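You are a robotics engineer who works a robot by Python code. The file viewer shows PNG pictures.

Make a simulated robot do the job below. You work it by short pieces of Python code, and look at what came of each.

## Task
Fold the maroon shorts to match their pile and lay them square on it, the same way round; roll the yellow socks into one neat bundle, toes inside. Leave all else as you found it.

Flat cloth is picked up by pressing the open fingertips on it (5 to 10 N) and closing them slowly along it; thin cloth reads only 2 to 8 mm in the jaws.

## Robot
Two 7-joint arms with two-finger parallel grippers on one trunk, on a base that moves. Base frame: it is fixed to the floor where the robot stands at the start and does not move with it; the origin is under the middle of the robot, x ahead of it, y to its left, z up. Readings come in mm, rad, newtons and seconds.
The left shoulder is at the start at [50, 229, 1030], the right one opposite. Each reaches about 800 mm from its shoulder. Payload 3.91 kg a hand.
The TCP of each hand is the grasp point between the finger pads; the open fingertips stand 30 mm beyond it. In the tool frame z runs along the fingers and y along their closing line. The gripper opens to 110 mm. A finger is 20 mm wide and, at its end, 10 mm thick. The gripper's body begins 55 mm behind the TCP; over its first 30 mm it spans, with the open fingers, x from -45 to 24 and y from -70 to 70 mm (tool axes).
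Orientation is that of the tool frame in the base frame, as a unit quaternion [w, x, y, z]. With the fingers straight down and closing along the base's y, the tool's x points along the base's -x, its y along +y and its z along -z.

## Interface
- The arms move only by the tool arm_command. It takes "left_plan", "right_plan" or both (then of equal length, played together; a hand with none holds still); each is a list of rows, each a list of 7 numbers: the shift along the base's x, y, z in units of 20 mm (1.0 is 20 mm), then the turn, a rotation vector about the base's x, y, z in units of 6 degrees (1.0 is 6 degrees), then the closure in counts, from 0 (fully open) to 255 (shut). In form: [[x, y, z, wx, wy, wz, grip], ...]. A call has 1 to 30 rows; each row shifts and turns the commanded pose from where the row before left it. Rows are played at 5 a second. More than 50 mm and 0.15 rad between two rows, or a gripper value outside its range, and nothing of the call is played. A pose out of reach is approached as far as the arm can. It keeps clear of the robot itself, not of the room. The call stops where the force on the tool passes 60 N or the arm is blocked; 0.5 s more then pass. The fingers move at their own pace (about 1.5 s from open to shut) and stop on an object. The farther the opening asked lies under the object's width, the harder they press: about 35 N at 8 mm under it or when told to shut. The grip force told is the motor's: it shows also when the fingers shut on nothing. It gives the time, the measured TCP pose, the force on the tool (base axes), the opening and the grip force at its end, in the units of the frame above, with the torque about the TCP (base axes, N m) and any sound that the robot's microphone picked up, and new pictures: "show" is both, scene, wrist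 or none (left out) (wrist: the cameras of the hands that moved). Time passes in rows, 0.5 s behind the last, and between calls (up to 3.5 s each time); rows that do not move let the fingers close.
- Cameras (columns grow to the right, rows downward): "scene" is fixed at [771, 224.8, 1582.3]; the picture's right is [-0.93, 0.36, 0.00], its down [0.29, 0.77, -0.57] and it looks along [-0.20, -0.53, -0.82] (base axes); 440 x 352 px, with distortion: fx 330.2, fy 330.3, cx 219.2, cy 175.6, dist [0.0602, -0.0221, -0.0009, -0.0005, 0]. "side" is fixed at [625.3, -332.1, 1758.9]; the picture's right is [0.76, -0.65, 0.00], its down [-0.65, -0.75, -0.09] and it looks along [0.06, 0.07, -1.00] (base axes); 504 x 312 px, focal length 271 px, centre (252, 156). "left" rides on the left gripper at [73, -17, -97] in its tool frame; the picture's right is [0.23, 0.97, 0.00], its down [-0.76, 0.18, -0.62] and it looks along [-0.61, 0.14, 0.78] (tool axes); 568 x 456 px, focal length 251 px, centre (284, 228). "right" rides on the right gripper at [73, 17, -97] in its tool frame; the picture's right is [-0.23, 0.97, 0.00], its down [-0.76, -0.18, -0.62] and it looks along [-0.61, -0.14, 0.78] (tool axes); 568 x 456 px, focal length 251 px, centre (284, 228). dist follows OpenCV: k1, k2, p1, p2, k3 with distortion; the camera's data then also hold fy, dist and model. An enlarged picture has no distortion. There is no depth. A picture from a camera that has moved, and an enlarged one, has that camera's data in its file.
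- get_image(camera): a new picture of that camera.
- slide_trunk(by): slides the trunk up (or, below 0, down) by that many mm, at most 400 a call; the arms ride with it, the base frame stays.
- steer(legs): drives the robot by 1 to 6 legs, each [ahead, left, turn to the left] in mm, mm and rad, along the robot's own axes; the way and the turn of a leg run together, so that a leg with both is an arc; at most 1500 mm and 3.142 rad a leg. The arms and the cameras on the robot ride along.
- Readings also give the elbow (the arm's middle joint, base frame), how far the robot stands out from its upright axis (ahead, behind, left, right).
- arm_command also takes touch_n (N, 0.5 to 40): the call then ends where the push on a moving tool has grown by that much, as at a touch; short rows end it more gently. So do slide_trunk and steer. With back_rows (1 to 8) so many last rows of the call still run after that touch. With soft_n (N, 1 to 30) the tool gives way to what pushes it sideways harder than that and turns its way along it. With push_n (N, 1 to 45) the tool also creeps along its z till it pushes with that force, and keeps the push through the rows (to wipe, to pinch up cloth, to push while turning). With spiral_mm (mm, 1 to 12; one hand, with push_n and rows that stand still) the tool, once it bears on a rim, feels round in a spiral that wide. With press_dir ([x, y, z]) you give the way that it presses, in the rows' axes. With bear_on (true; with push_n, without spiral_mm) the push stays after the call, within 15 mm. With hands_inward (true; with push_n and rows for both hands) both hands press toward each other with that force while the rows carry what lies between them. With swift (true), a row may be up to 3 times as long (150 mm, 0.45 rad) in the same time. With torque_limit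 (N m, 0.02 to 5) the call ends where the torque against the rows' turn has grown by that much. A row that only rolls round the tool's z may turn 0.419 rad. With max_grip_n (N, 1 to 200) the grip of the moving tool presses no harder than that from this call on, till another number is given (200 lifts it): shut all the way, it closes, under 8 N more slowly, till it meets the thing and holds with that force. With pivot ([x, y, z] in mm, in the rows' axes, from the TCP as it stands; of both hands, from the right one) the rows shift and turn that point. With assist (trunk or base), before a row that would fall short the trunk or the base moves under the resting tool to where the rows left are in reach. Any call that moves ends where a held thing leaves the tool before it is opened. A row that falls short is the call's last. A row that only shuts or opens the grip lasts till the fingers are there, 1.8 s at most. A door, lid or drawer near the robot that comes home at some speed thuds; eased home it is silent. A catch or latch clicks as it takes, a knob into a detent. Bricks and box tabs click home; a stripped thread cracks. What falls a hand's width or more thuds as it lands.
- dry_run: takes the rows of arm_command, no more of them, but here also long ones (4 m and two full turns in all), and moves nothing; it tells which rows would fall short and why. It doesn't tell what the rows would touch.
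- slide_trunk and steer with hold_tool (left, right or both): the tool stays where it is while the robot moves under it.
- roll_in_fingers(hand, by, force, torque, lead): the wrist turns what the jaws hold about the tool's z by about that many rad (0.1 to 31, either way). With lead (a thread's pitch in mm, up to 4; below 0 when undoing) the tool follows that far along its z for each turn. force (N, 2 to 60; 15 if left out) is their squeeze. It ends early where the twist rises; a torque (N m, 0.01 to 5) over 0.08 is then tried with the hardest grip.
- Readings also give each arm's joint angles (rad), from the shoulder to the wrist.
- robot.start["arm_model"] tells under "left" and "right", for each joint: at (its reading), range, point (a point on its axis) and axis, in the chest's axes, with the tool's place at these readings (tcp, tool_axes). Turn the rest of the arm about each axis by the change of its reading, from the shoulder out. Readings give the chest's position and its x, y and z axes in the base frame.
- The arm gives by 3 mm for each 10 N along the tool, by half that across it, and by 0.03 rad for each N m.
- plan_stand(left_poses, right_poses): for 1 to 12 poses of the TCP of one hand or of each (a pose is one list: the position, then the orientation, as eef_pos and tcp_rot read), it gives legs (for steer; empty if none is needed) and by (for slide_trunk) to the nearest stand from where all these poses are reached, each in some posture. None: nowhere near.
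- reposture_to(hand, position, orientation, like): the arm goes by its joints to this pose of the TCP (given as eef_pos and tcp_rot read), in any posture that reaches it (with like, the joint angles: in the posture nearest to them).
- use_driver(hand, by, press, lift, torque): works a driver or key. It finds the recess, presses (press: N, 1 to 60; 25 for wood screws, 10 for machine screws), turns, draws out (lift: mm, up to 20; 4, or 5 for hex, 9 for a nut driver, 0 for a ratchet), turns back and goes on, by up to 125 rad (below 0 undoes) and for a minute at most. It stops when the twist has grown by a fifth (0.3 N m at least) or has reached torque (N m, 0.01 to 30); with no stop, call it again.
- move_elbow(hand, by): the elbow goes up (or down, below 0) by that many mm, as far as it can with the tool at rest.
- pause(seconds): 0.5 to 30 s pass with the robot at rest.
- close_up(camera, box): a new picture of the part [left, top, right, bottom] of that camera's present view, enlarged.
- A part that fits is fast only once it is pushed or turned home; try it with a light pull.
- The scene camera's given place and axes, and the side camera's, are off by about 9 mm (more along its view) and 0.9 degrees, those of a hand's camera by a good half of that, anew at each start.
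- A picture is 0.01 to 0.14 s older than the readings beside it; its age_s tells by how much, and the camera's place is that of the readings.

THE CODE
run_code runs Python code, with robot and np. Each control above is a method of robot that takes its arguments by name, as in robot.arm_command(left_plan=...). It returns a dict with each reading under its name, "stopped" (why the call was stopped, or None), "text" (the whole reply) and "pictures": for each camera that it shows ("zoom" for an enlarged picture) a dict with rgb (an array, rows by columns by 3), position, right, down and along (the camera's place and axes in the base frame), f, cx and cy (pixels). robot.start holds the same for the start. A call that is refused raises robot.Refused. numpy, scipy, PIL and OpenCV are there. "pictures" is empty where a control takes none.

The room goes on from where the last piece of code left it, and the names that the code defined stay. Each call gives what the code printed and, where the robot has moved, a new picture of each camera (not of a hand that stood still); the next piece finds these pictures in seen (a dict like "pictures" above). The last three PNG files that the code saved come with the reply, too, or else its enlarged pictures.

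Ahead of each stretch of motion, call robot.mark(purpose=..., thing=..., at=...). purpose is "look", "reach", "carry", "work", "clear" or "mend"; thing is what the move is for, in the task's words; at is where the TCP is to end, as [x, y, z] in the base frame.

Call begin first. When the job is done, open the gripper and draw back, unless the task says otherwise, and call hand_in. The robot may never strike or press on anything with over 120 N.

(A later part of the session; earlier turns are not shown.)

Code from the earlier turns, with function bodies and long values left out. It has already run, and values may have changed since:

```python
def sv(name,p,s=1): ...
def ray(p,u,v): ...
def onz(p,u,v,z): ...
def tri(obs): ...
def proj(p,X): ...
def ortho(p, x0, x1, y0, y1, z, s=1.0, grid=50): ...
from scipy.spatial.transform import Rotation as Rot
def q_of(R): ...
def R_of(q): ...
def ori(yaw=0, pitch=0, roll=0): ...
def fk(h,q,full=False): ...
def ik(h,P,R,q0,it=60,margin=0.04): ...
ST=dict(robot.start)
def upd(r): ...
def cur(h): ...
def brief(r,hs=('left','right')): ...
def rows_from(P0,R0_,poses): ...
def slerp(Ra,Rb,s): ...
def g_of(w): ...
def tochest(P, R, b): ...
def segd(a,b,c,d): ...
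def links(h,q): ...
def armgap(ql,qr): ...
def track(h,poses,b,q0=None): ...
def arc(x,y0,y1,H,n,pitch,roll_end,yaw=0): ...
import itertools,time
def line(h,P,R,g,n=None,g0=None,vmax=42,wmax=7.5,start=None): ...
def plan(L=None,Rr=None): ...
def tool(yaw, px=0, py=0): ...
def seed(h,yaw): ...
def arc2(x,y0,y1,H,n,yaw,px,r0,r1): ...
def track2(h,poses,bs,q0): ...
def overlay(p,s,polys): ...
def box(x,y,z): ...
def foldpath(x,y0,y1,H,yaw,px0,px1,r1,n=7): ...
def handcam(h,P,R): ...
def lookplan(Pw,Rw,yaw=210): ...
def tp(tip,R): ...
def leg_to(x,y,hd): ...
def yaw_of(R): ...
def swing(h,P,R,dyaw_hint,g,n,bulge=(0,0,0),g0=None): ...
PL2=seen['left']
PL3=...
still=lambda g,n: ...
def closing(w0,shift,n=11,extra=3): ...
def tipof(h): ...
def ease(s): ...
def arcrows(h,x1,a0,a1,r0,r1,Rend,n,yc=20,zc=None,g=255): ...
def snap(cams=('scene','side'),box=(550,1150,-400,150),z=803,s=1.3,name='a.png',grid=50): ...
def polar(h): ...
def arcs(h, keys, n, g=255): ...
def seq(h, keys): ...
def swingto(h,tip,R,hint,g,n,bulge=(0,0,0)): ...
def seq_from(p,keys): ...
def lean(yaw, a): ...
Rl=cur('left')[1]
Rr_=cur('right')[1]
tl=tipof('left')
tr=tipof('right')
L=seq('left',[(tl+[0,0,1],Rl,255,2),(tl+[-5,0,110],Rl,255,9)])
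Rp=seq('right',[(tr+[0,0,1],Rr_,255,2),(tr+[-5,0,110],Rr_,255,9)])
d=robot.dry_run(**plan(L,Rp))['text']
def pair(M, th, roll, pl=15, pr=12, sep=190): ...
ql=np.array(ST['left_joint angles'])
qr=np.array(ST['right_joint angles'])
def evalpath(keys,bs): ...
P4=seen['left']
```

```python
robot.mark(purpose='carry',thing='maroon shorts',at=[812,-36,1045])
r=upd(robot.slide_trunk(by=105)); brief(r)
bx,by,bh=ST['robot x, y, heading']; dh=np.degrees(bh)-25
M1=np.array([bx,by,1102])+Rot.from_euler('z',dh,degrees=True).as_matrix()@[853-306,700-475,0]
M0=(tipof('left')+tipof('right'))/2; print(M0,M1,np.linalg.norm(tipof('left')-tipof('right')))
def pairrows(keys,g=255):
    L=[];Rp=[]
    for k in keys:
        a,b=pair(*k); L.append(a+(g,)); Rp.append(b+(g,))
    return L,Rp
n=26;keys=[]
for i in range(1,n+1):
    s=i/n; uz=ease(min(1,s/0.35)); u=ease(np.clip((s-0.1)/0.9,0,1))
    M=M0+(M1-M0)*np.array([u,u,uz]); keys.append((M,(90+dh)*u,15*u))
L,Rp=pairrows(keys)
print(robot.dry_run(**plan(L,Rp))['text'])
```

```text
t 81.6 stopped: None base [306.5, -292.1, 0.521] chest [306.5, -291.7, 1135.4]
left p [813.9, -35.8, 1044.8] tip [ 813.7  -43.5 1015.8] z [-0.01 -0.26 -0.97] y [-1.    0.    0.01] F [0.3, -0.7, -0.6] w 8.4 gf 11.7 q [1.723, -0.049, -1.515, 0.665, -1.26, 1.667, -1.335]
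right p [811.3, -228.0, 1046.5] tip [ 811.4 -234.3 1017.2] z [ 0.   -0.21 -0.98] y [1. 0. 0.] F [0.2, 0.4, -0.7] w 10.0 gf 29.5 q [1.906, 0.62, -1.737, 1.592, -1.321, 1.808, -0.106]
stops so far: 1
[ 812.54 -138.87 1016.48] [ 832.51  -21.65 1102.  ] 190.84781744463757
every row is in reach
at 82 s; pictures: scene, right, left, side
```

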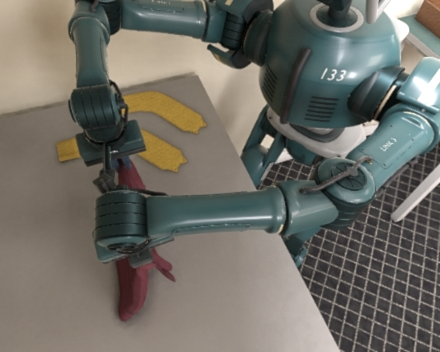

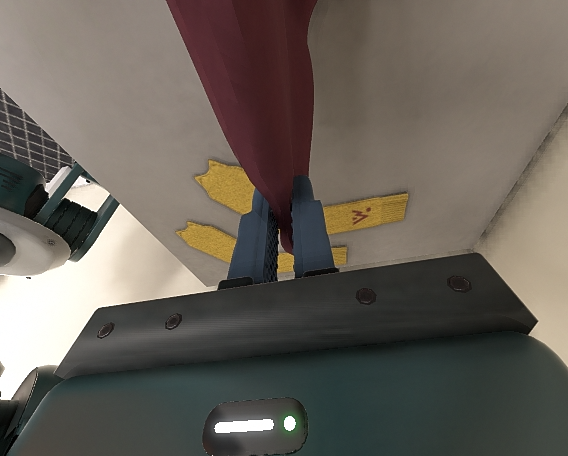

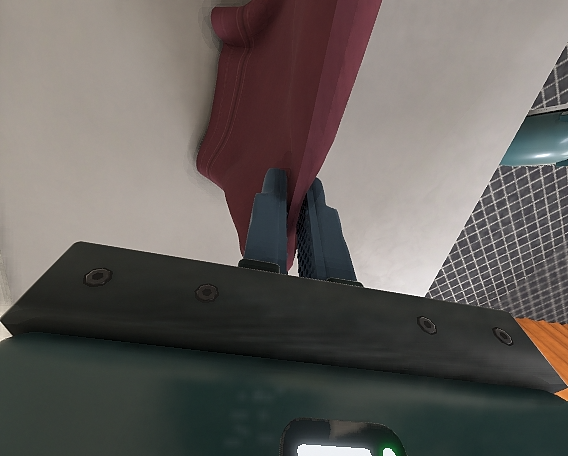

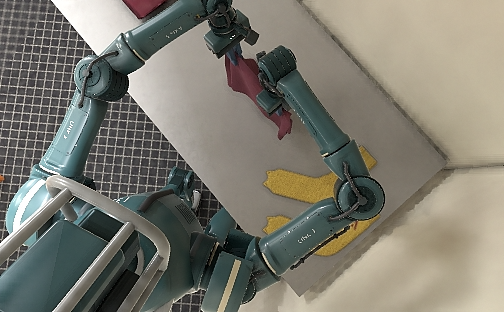

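```python
robot.mark(purpose='carry',thing='maroon shorts',at=L[-1][0].round().tolist())
r=upd(robot.arm_command(**plan(L,Rp))); brief(r)
b=robot.close_up(camera='scene',box=[20,160,260,352])['pictures']['zoom']; sv('a.png',b,2.5)
c=robot.close_up(camera='side',box=[170,0,330,130])['pictures']['zoom']; sv('b.png',c,2.5)
```

```text
t 87.3 stopped: None base [306.4, -292.1, 0.521] chest [307.2, -290.4, 1134.8]
left p [729.4, -37.5, 1130.4] tip [ 736.6  -29.2 1102.5] z [ 0.24  0.28 -0.93] y [ 0.08 -0.96 -0.26] F [0.5, -0.7, -1.3] w 8.3 gf 10.9 q [2.096, 0.188, -1.696, 1.466, -1.428, 1.611, 0.768]
right p [921.1, -21.8, 1130.4] tip [ 926.6  -13.7 1102.1] z [ 0.18  0.27 -0.94] y [-0.08  0.96  0.26] F [-0.4, -0.8, -1.2] w 8.0 gf 21.5 q [1.892, 0.012, -1.642, 0.476, -1.37, 1.491, -2.204]
left joints allow a turn about the tool's z of: [3.665, -2.269] | right joints allow a turn about the tool's z of: [5.236, -0.698] | stops so far: 1
at 88 s; pictures: scene, right, left, side, a.png, b.png
```

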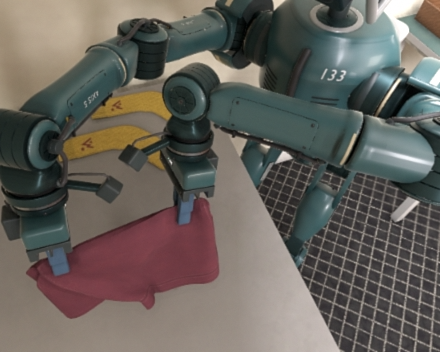

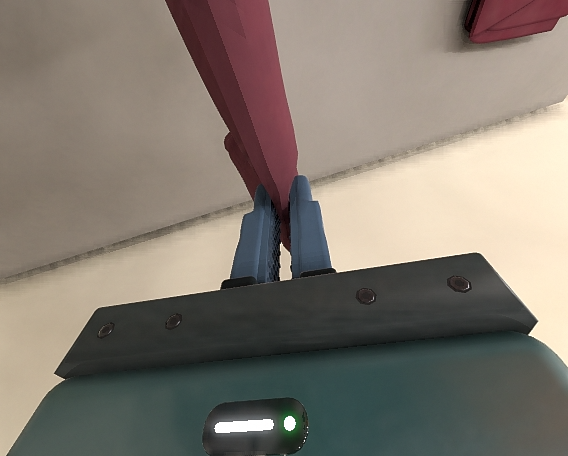

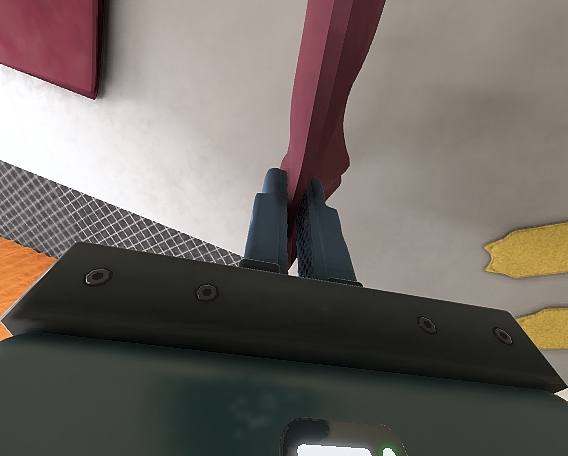

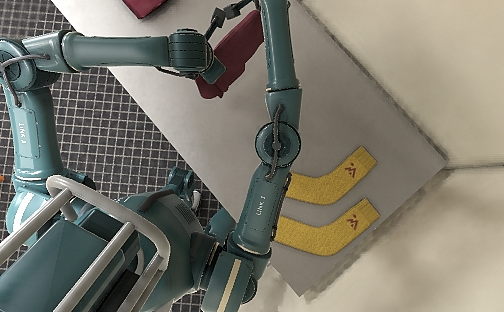

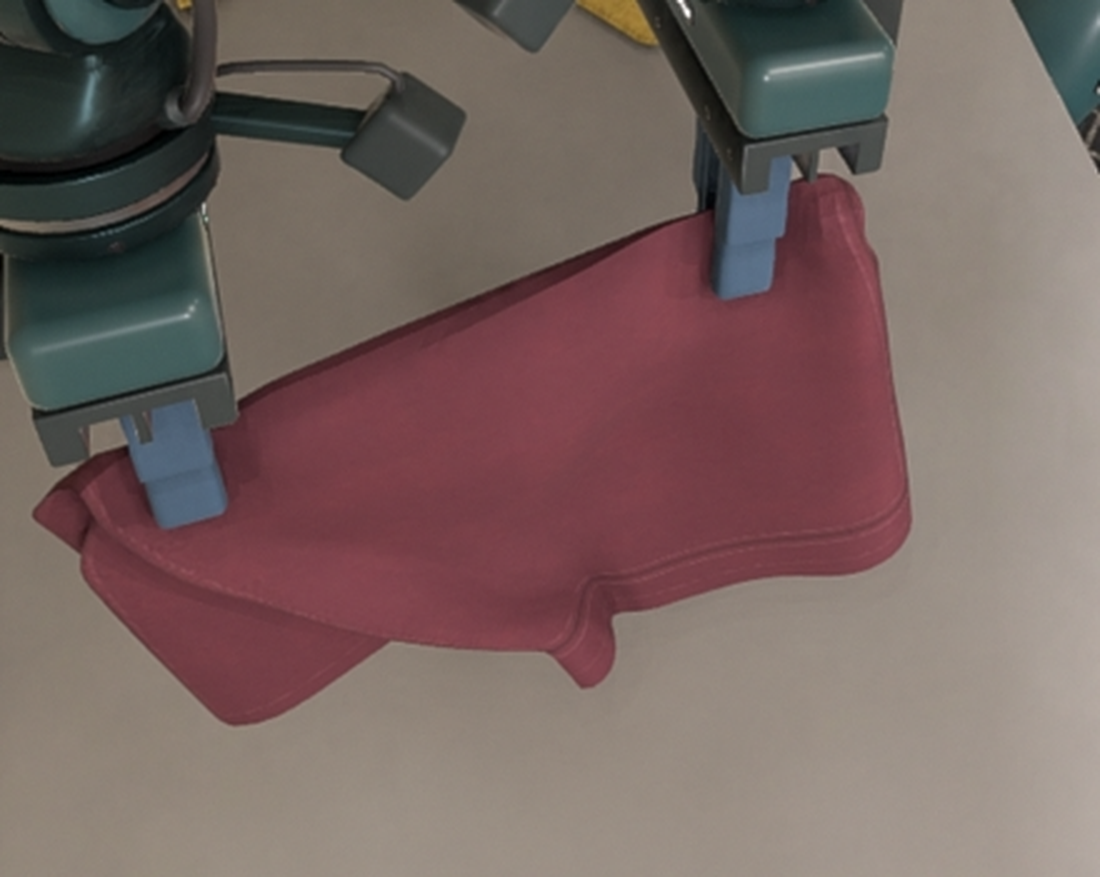

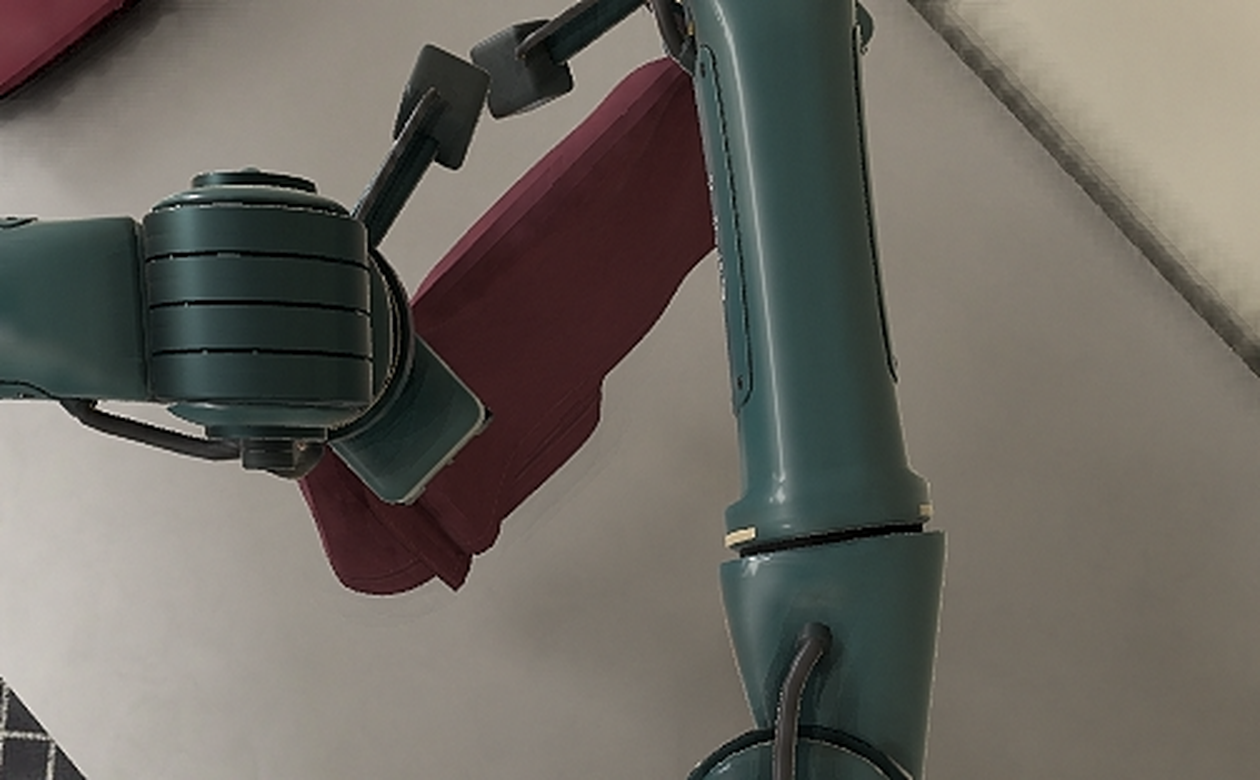

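```python
tl=tipof('left');tr=tipof('right'); u=(tr-tl)/np.linalg.norm(tr-tl); dn=np.array([0,0,-1.])
def mat(a,bb): return tl+u*a+dn*bb
waist=[mat(-51,-30),mat(-58,243),mat(135,243),mat(135,200),mat(190,80),mat(222,0),mat(225,-30)]
legs=[mat(-30,0),mat(-28,162),mat(255,162),mat(240,0),mat(225,-30)]
sv('a.png',overlay(b,2.5,[(waist,(0,255,0)),(legs,(0,255,255))])); sv('b.png',overlay(c,2.5,[(waist,(0,255,0)),(legs,(0,255,255))]))
e=robot.close_up(camera='right',box=[170,60,370,270])['pictures']['zoom']; sv('c.png',e,1.7)
```

```text
at 88 s; pictures: a.png, b.png, c.png
```

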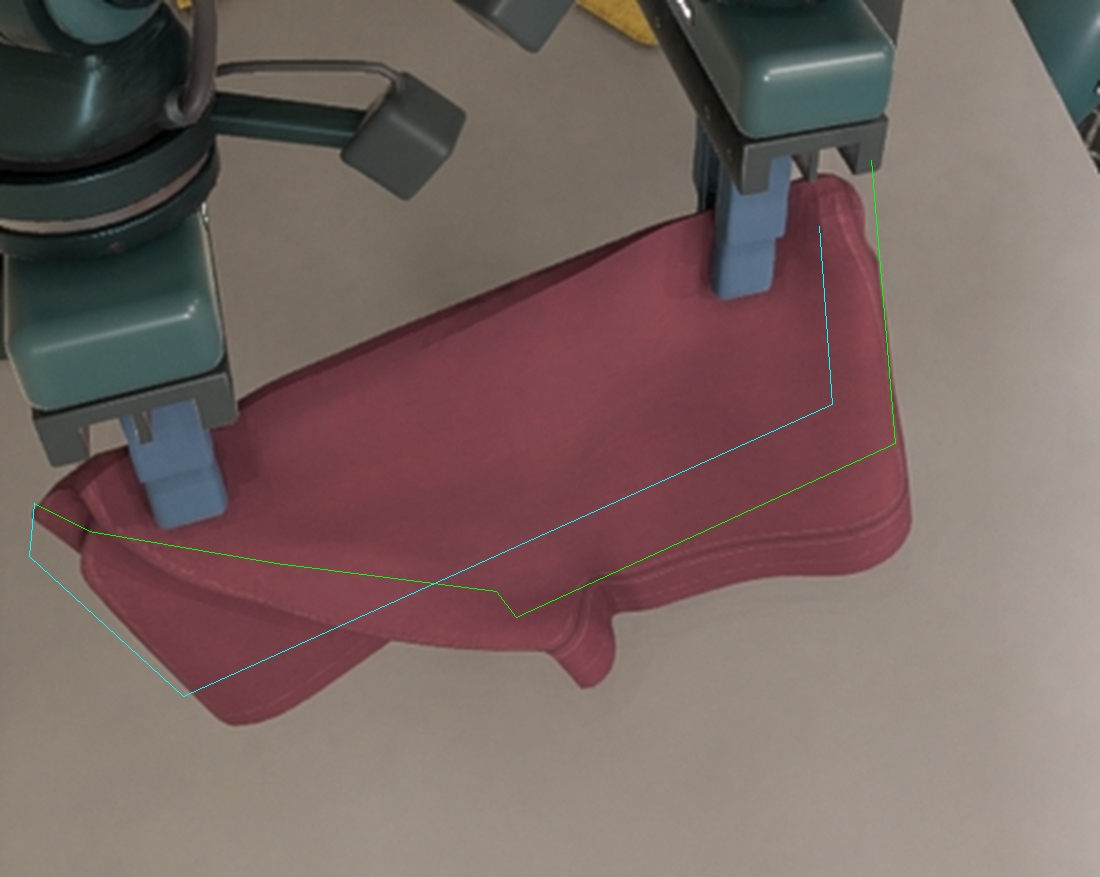

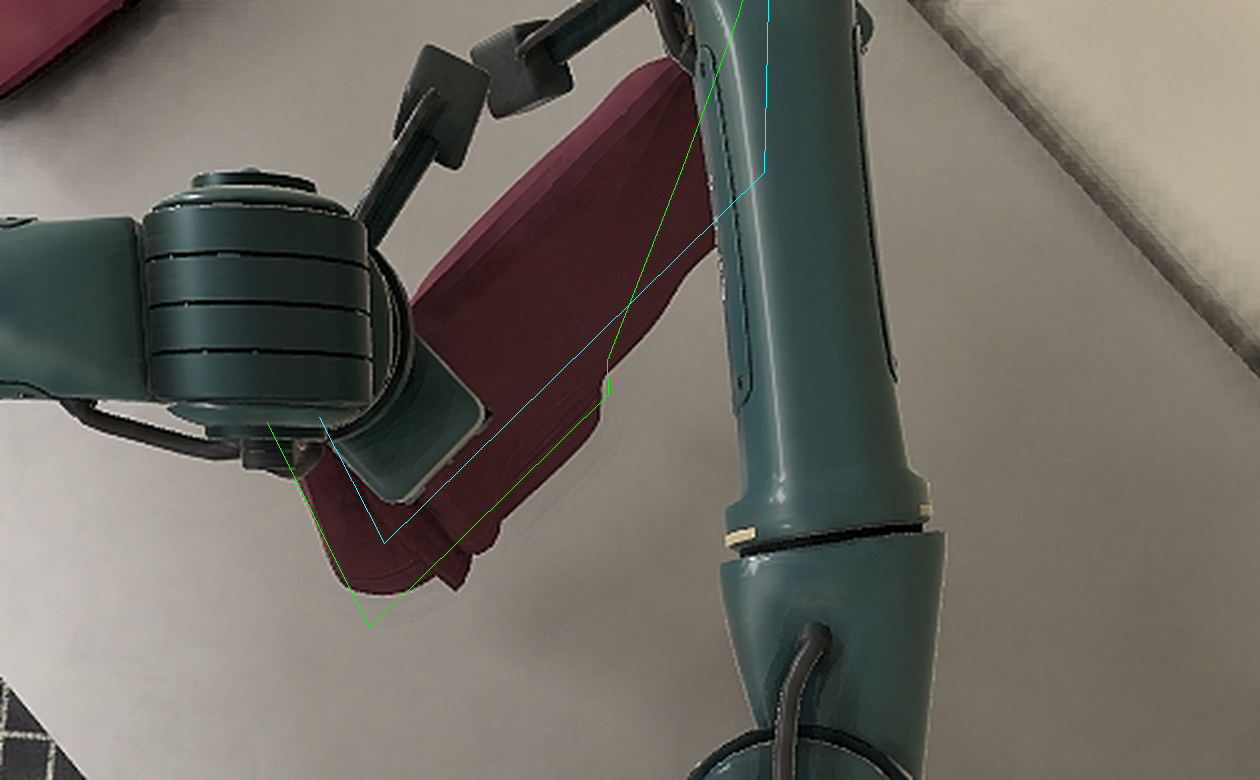

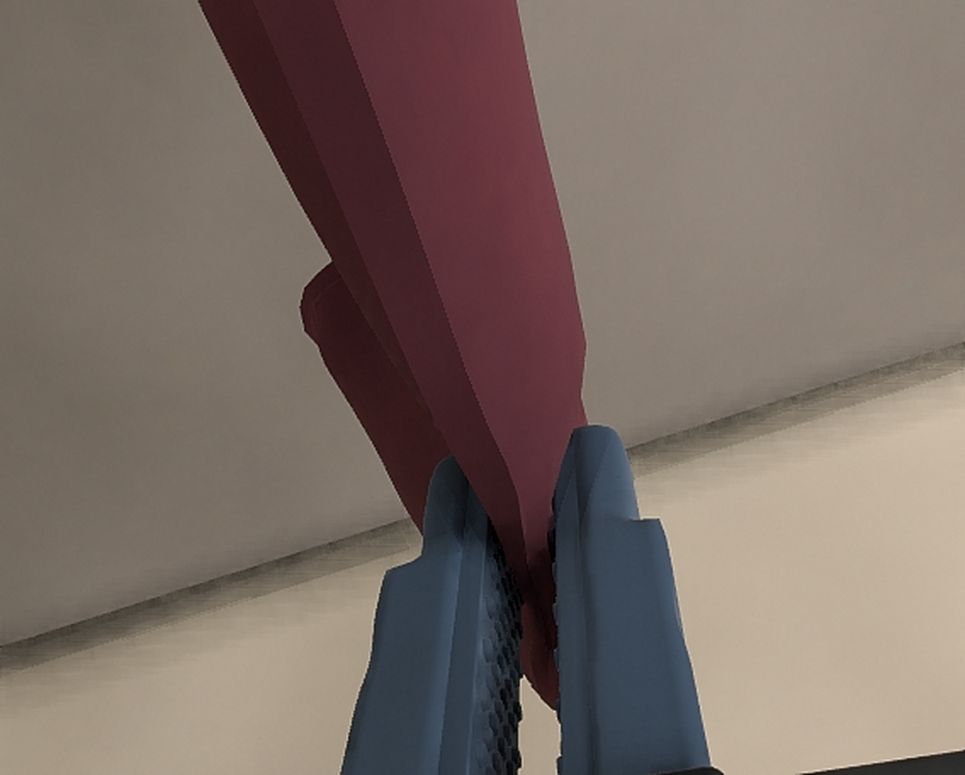

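```python
robot.mark(purpose='carry',thing='maroon shorts',at=[751,693,1130])
r=upd(robot.steer(legs=[leg_to(305,475,25)])); brief(r)
PL5=robot.get_image(camera='left')['pictures']['left'];PR5=robot.get_image(camera='right')['pictures']['right']
sv('a.png',np.hstack([ortho(PL5,600,1100,300,800,830,1.4),ortho(PR5,600,1100,300,800,830,1.4)]))
```

```text
t 94.8 stopped: None base [300.4, 470.4, 0.445] chest [302.7, 472.1, 1134.8]
left p [741.5, 694.0, 1131.2] tip [ 749.2  701.6 1103.2] z [ 0.26  0.25 -0.93] y [ 0.01 -0.97 -0.26] F [0.7, 0.6, -1.6] w 8.3 gf 11.4 q [2.096, 0.19, -1.696, 1.466, -1.428, 1.611, 0.768]
right p [934.7, 695.5, 1131.3] tip [ 940.9  703.1 1103. ] z [ 0.21  0.25 -0.94] y [-0.01  0.97  0.26] F [-1.8, 0.8, -1.7] w 8.0 gf 21.4 q [1.892, 0.014, -1.642, 0.478, -1.372, 1.489, -2.201]
stops so far: 1
at 95 s; pictures: scene, right, left, side, a.png
```

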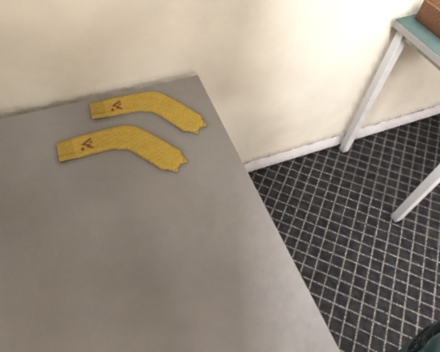

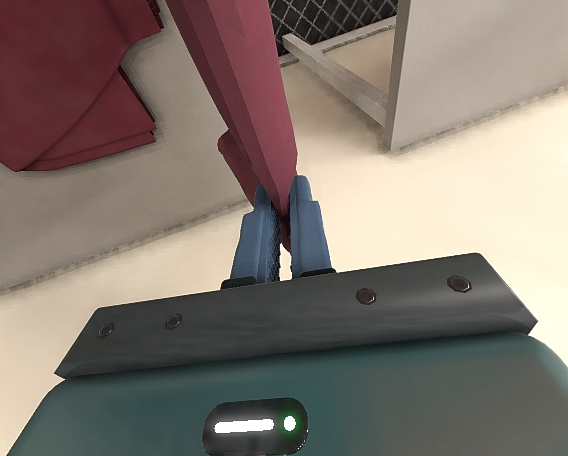

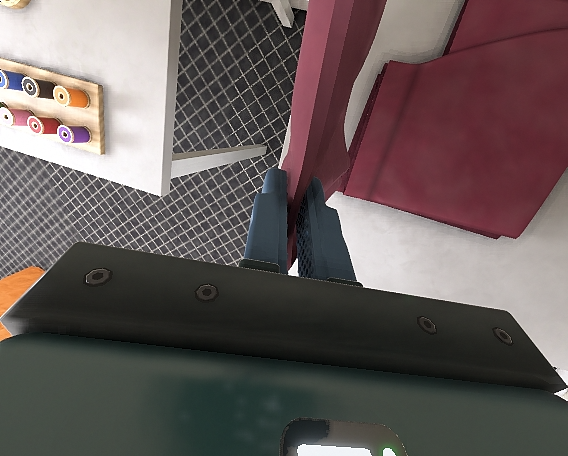

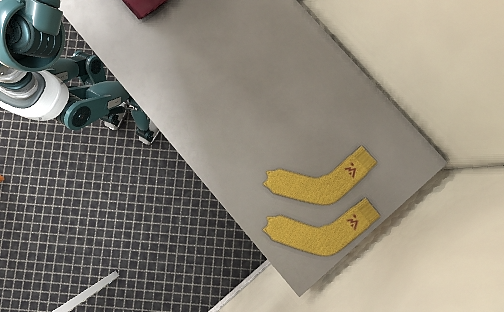

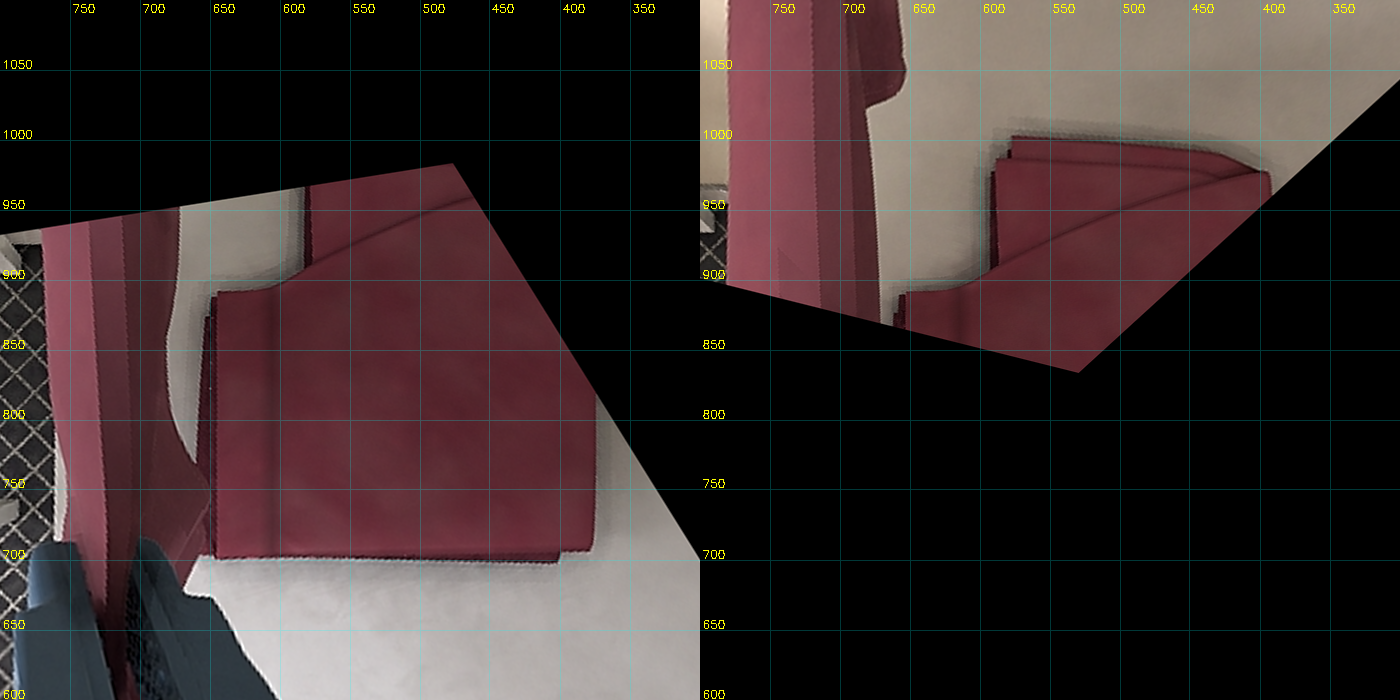

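```python
from scipy.interpolate import PchipInterpolator
def spl(keys,n,e=True):
    K=np.array(keys,float); d=np.r_[0,np.cumsum(np.linalg.norm(np.diff(K[:,:3],axis=0),axis=1))]
    f=PchipInterpolator(d,K); return [f(d[-1]*(ease(i/n) if e else i/n)) for i in range(1,n+1)]
M0=(tipof('left')+tipof('right'))/2
K=spl([list(M0)+[90.5,15],[851,690,1060,90,18],[853,660,1020,90,21],[853,620,987,90,24],[853,555,945,90,28]],16)
L,Rp=pairrows([(k[:3],k[3],k[4]) for k in K])
d=robot.dry_run(**plan(L,Rp))['text']; print(d)
if 'every row' in d:
    robot.mark(purpose='carry',thing='maroon shorts',at=L[-1][0].round().tolist())
    r=upd(robot.arm_command(**plan(L,Rp),show='wrist')); brief(r)
    sv('a.png',np.hstack([ortho(r['pictures'][h],600,1100,300,800,835,1.4) for h in('left','right')]))
```

```text
every row is in reach
t 100.8 stopped: None base [300.4, 470.5, 0.445] chest [302.5, 472.0, 1134.8]
left p [750.7, 541.3, 969.2] tip [758.6 554.8 943.6] z [ 0.26  0.45 -0.85] y [ 0.   -0.88 -0.47] F [0.2, -0.1, -0.7] w 8.3 gf 10.1 q [1.878, -0.361, -1.89, 1.278, -1.614, 1.574, 1.087]
right p [940.4, 542.4, 970.9] tip [946.6 556.1 945. ] z [ 0.21  0.46 -0.86] y [-0.    0.88  0.47] F [0.1, 0.2, 0.1] w 8.0 gf 21.0 q [1.625, 0.798, -1.656, 1.436, -1.485, 1.002, -2.021]
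left joints allow a turn about the tool's z of: [4.014, -1.92] | right joints allow a turn about the tool's z of: [5.061, -0.873] | stops so far: 1
at 101 s; pictures: scene, right, left, side, a.png
```

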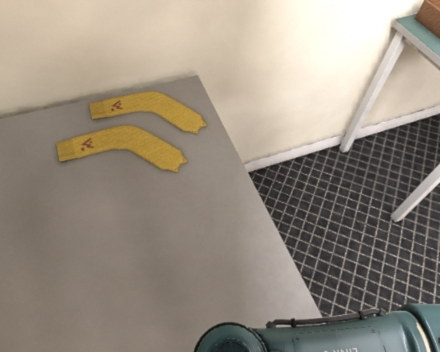

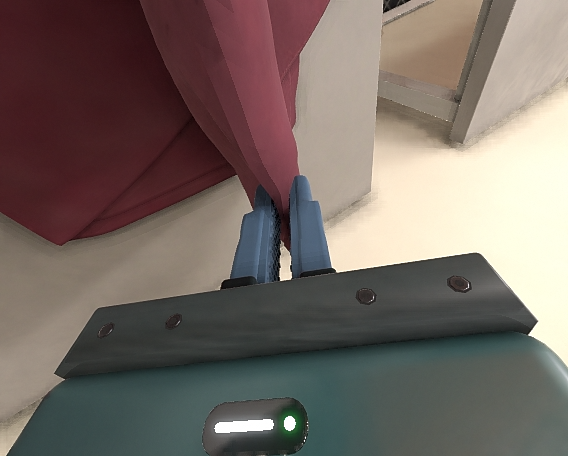

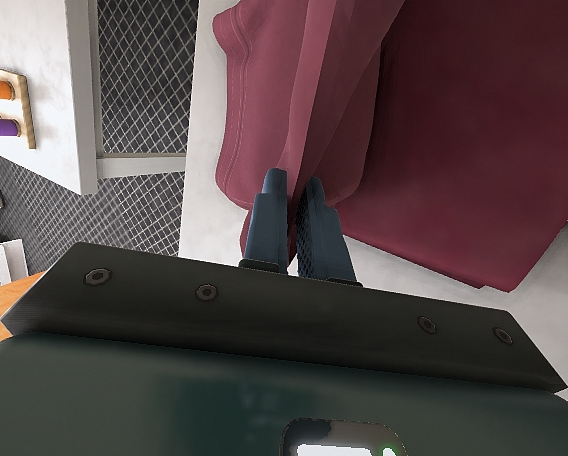

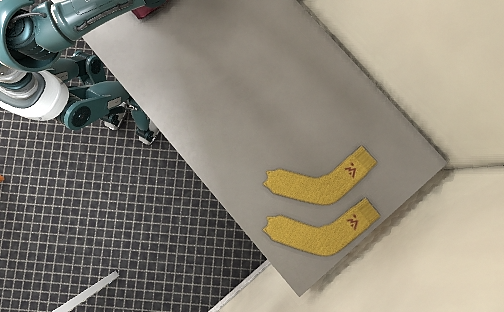

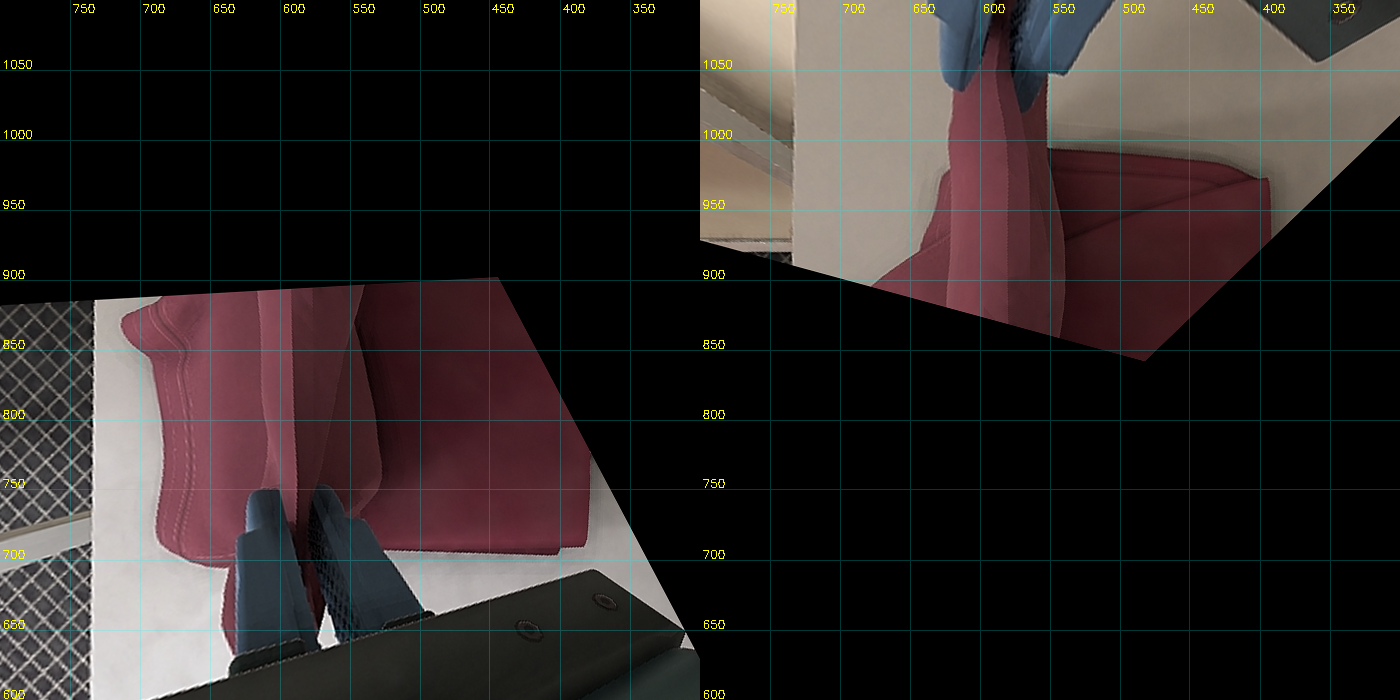

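```python
robot.mark(purpose='carry',thing='maroon shorts',at=[751,541,969])
r=upd(robot.steer(legs=[leg_to(303,268,25.5)],hold_tool='both')); brief(r)
M0=(tipof('left')+tipof('right'))/2
K=spl([list(M0)+[90,28],[854,490,905,90,34],[854,428,868,90,40]],12)
L,Rp=pairrows([(k[:3],k[3],k[4]) for k in K])
d=robot.dry_run(**plan(L,Rp))['text']; print(d)
if 'every row' in d and not r['stopped']:
    robot.mark(purpose='carry',thing='maroon shorts',at=L[-1][0].round().tolist())
    r=upd(robot.arm_command(**plan(L,Rp),show='wrist')); brief(r)
    sv('a.png',np.hstack([ortho(r['pictures'][h],600,1100,300,800,845,1.4) for h in('left','right')]))
    c=robot.close_up(camera='side',box=[100,0,200,50])['pictures']['zoom']; sv('b.png',c,2)
```

```text
t 105.7 stopped: None base [304.0, 269.6, 0.441] chest [305.1, 271.2, 1134.7]
left p [751.1, 542.9, 970.7] tip [759.1 556.4 945.1] z [ 0.27  0.45 -0.85] y [-0.   -0.88 -0.47] F [0.1, 0.6, -0.6] w 8.3 gf 10.5 q [1.934, 0.171, -2.021, 1.613, -1.731, 1.407, 0.923]
right p [941.3, 541.0, 970.7] tip [947.5 554.8 944.8] z [ 0.21  0.46 -0.86] y [0.   0.88 0.47] F [0.2, -0.3, -0.4] w 8.0 gf 21.1 q [1.595, 0.113, -1.634, 0.719, -1.45, 1.025, -2.058]
stops so far: 1
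every row is in reach
t 108.6 stopped: None base [304.0, 269.6, 0.441] chest [304.7, 270.6, 1135.2]
left p [750.5, 408.2, 889.6] tip [758.3 426.8 867.4] z [ 0.26  0.62 -0.74] y [-0.   -0.77 -0.64] F [1.1, 1.4, 0.4] w 8.2 gf 10.7 q [1.7, -0.318, -2.066, 1.314, -1.833, 1.613, 1.119]
right p [942.3, 408.5, 890.1] tip [948.5 427.3 867.6] z [ 0.21  0.63 -0.75] y [0.   0.77 0.64] F [-1.1, 0.2, -0.9] w 7.7 gf 20.8 q [1.398, 0.66, -1.616, 1.302, -1.501, 0.679, -2.058]
left joints allow a turn about the tool's z of: [4.014, -1.92] | right joints allow a turn about the tool's z of: [5.76, -0.873] | stops so far: 1
at 109 s; pictures: scene, right, left, side, a.png, b.png
```

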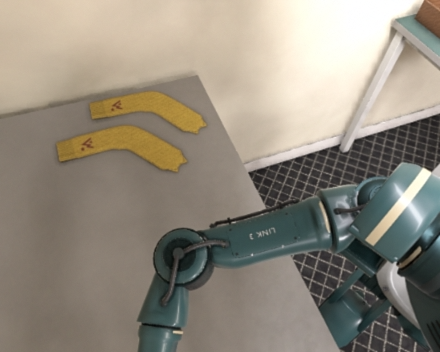

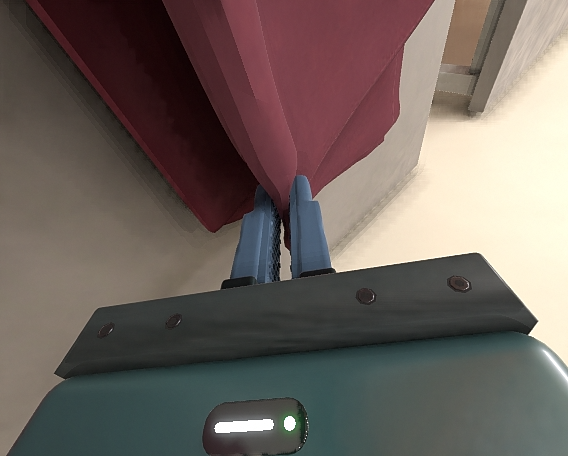

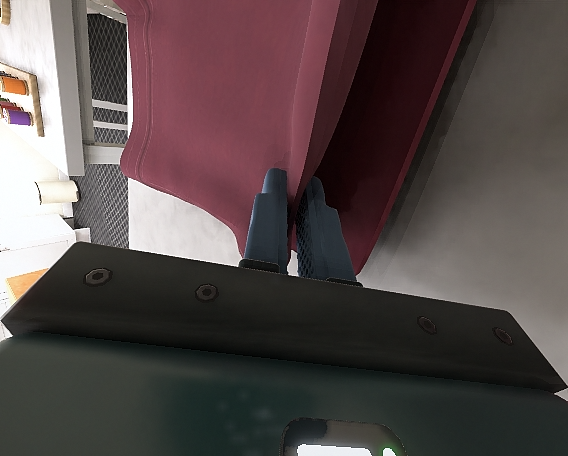

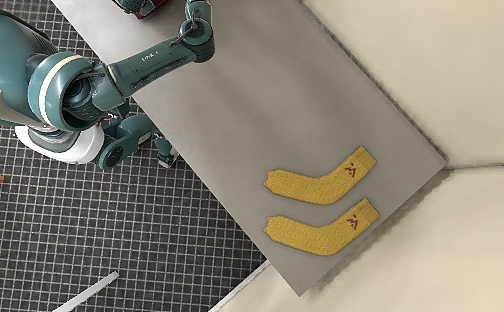

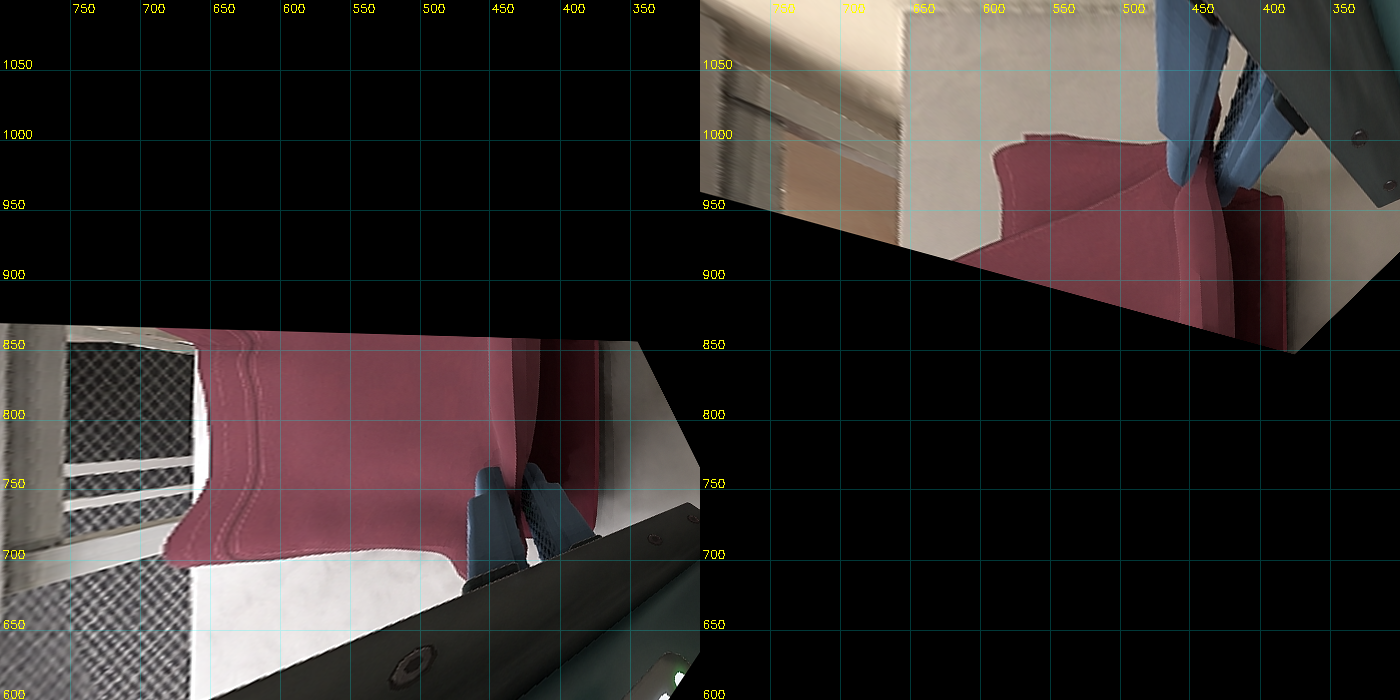

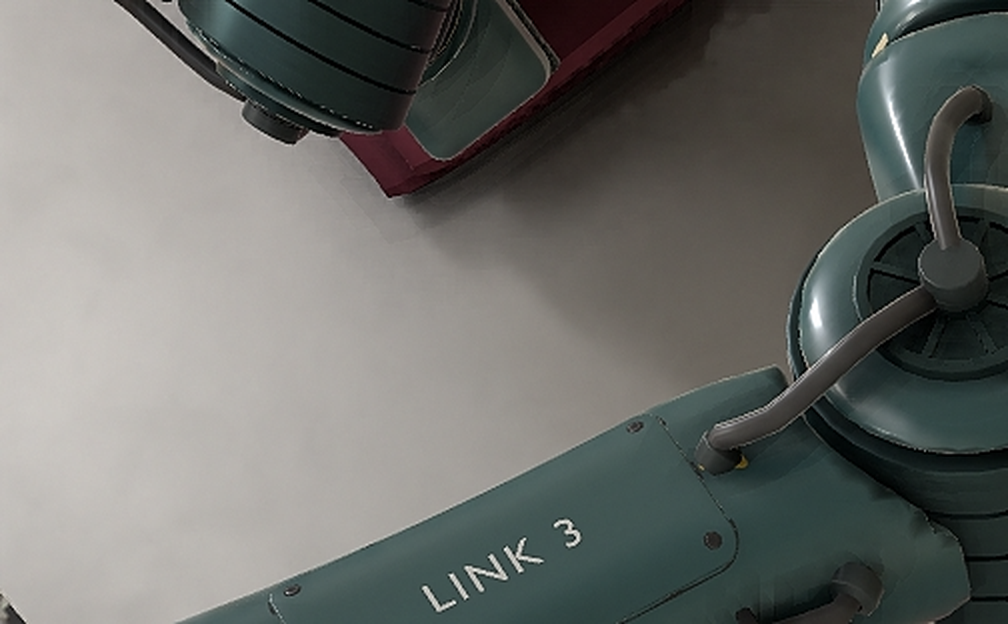

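```python
L=[];Rp=[]
for M,roll,g,in [([854,424,863],42,255),([854,421,859],44,255),([854,421,861],44,g_of(22)),([854,421,866],44,g_of(34)),([854,421,868],44,g_of(38)),([854,420,868],44,g_of(38)),
                 ([852,412,874],44,g_of(38)),([849,399,884],44,g_of(38)),([846,384,898],43,g_of(38)),([844,374,920],40,g_of(50)),([843,374,950],36,g_of(70)),([843,380,980],32,g_of(90)),([843,388,1000],29,0),([843,392,1008],28,0)]:
    a,b_=pair(M,90,roll); L.append(a+(g,)); Rp.append(b_+(g,))
d=robot.dry_run(**plan(L,Rp))['text']; print(d)
```

```text
every row is in reach
at 109 s; pictures: scene, side
```

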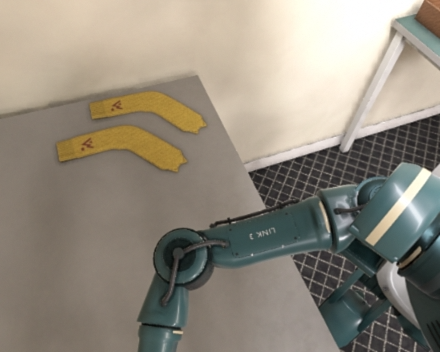

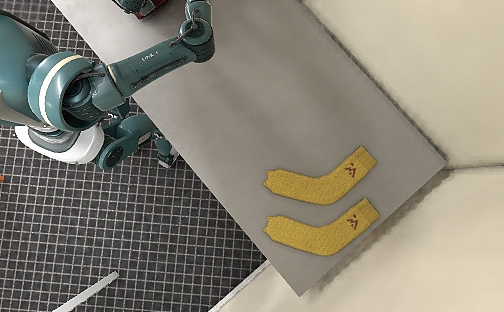

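```python
robot.mark(purpose='clear',thing='maroon shorts',at=L[-1][0].round().tolist())
r=upd(robot.arm_command(**plan(L,Rp),show='wrist')); brief(r)
PL6=r['pictures']['left'];PR6=r['pictures']['right']
sv('a.png',np.hstack([ortho(r['pictures'][h],600,1100,300,800,842,1.4) for h in('left','right')]))
c=robot.close_up(camera='side',box=[100,0,200,50])['pictures']['zoom']; sv('b.png',c,2)
```

```text
t 111.9 stopped: None base [304.0, 269.6, 0.441] chest [304.7, 270.7, 1134.2]
left p [740.6, 377.5, 1033.0] tip [ 748.3  391.3 1007.5] z [ 0.26  0.46 -0.85] y [-0.   -0.88 -0.48] F [-0.5, 0.1, 0.2] w 110.1 gf 0.0 q [1.901, -0.194, -1.707, 1.403, -1.674, 1.752, 1.031]
right p [932.2, 379.3, 1033.9] tip [ 938.3  393.1 1008. ] z [ 0.2   0.46 -0.86] y [-0.    0.88  0.47] F [0.8, 0.2, -0.7] w 110.1 gf 0.2 q [1.726, 0.684, -1.607, 1.381, -1.457, 1.127, -1.953]
left joints allow a turn about the tool's z of: [4.014, -1.92] | right joints allow a turn about the tool's z of: [5.236, -1.047] | stops so far: 1
at 112 s; pictures: scene, right, left, side, a.png, b.png
```

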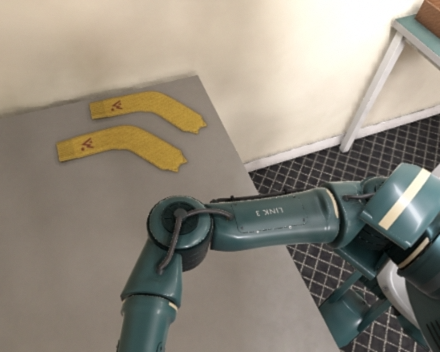

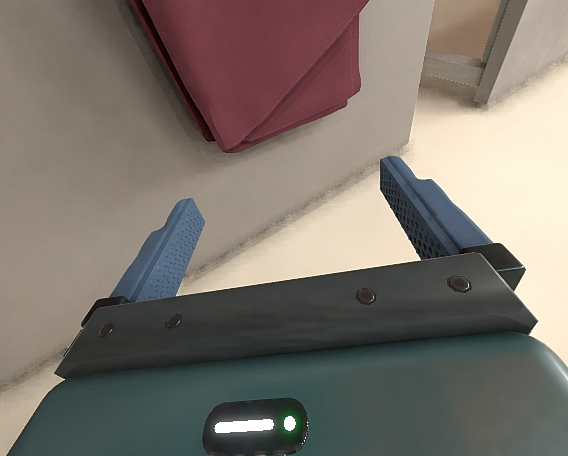

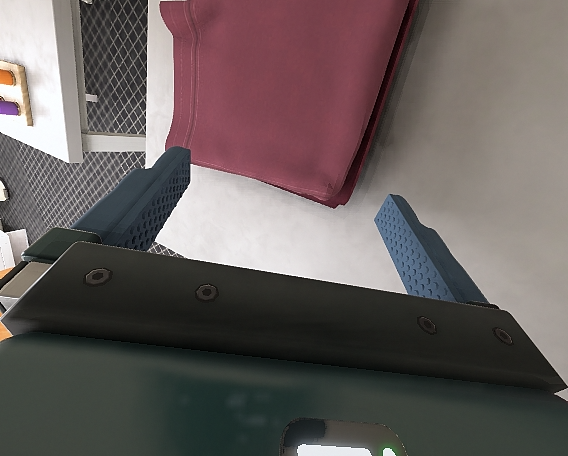

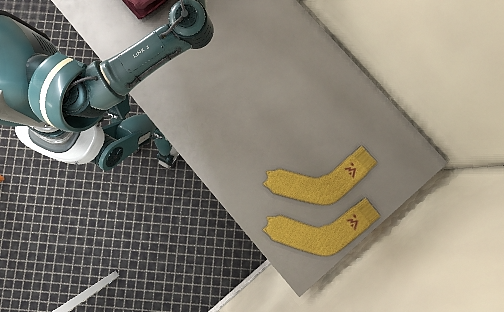

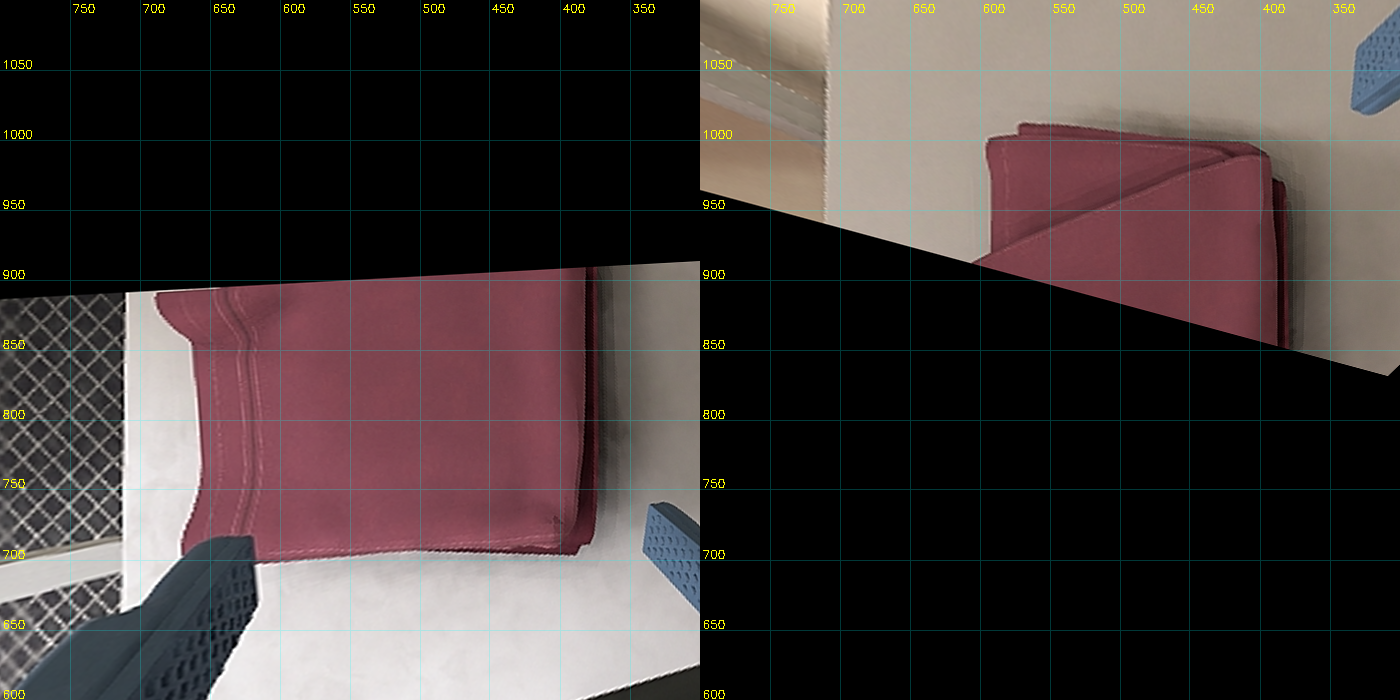

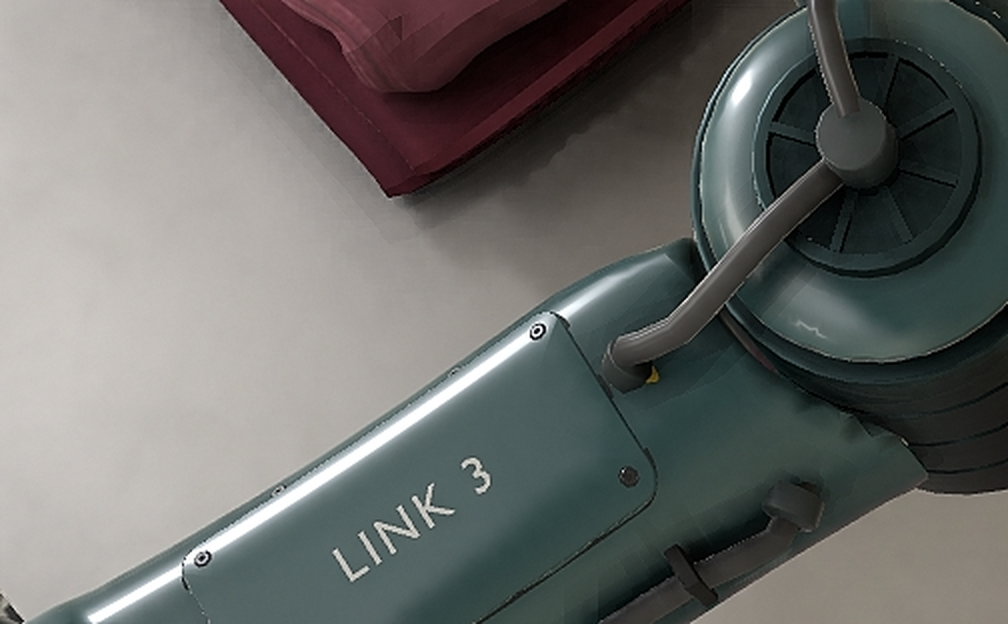

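```python
ZE=robot.close_up(camera='left',box=[140,0,420,220])['pictures']['zoom']; sv('a.png',ZE,2.4)
ZF=robot.close_up(camera='left',box=[145,0,245,80])['pictures']['zoom']; sv('b.png',ZF,1.6)
ZG=robot.close_up(camera='right',box=[130,0,380,170])['pictures']['zoom']; sv('c.png',ZG,2.2)
```

```text
at 112 s; pictures: a.png, b.png, c.png
```

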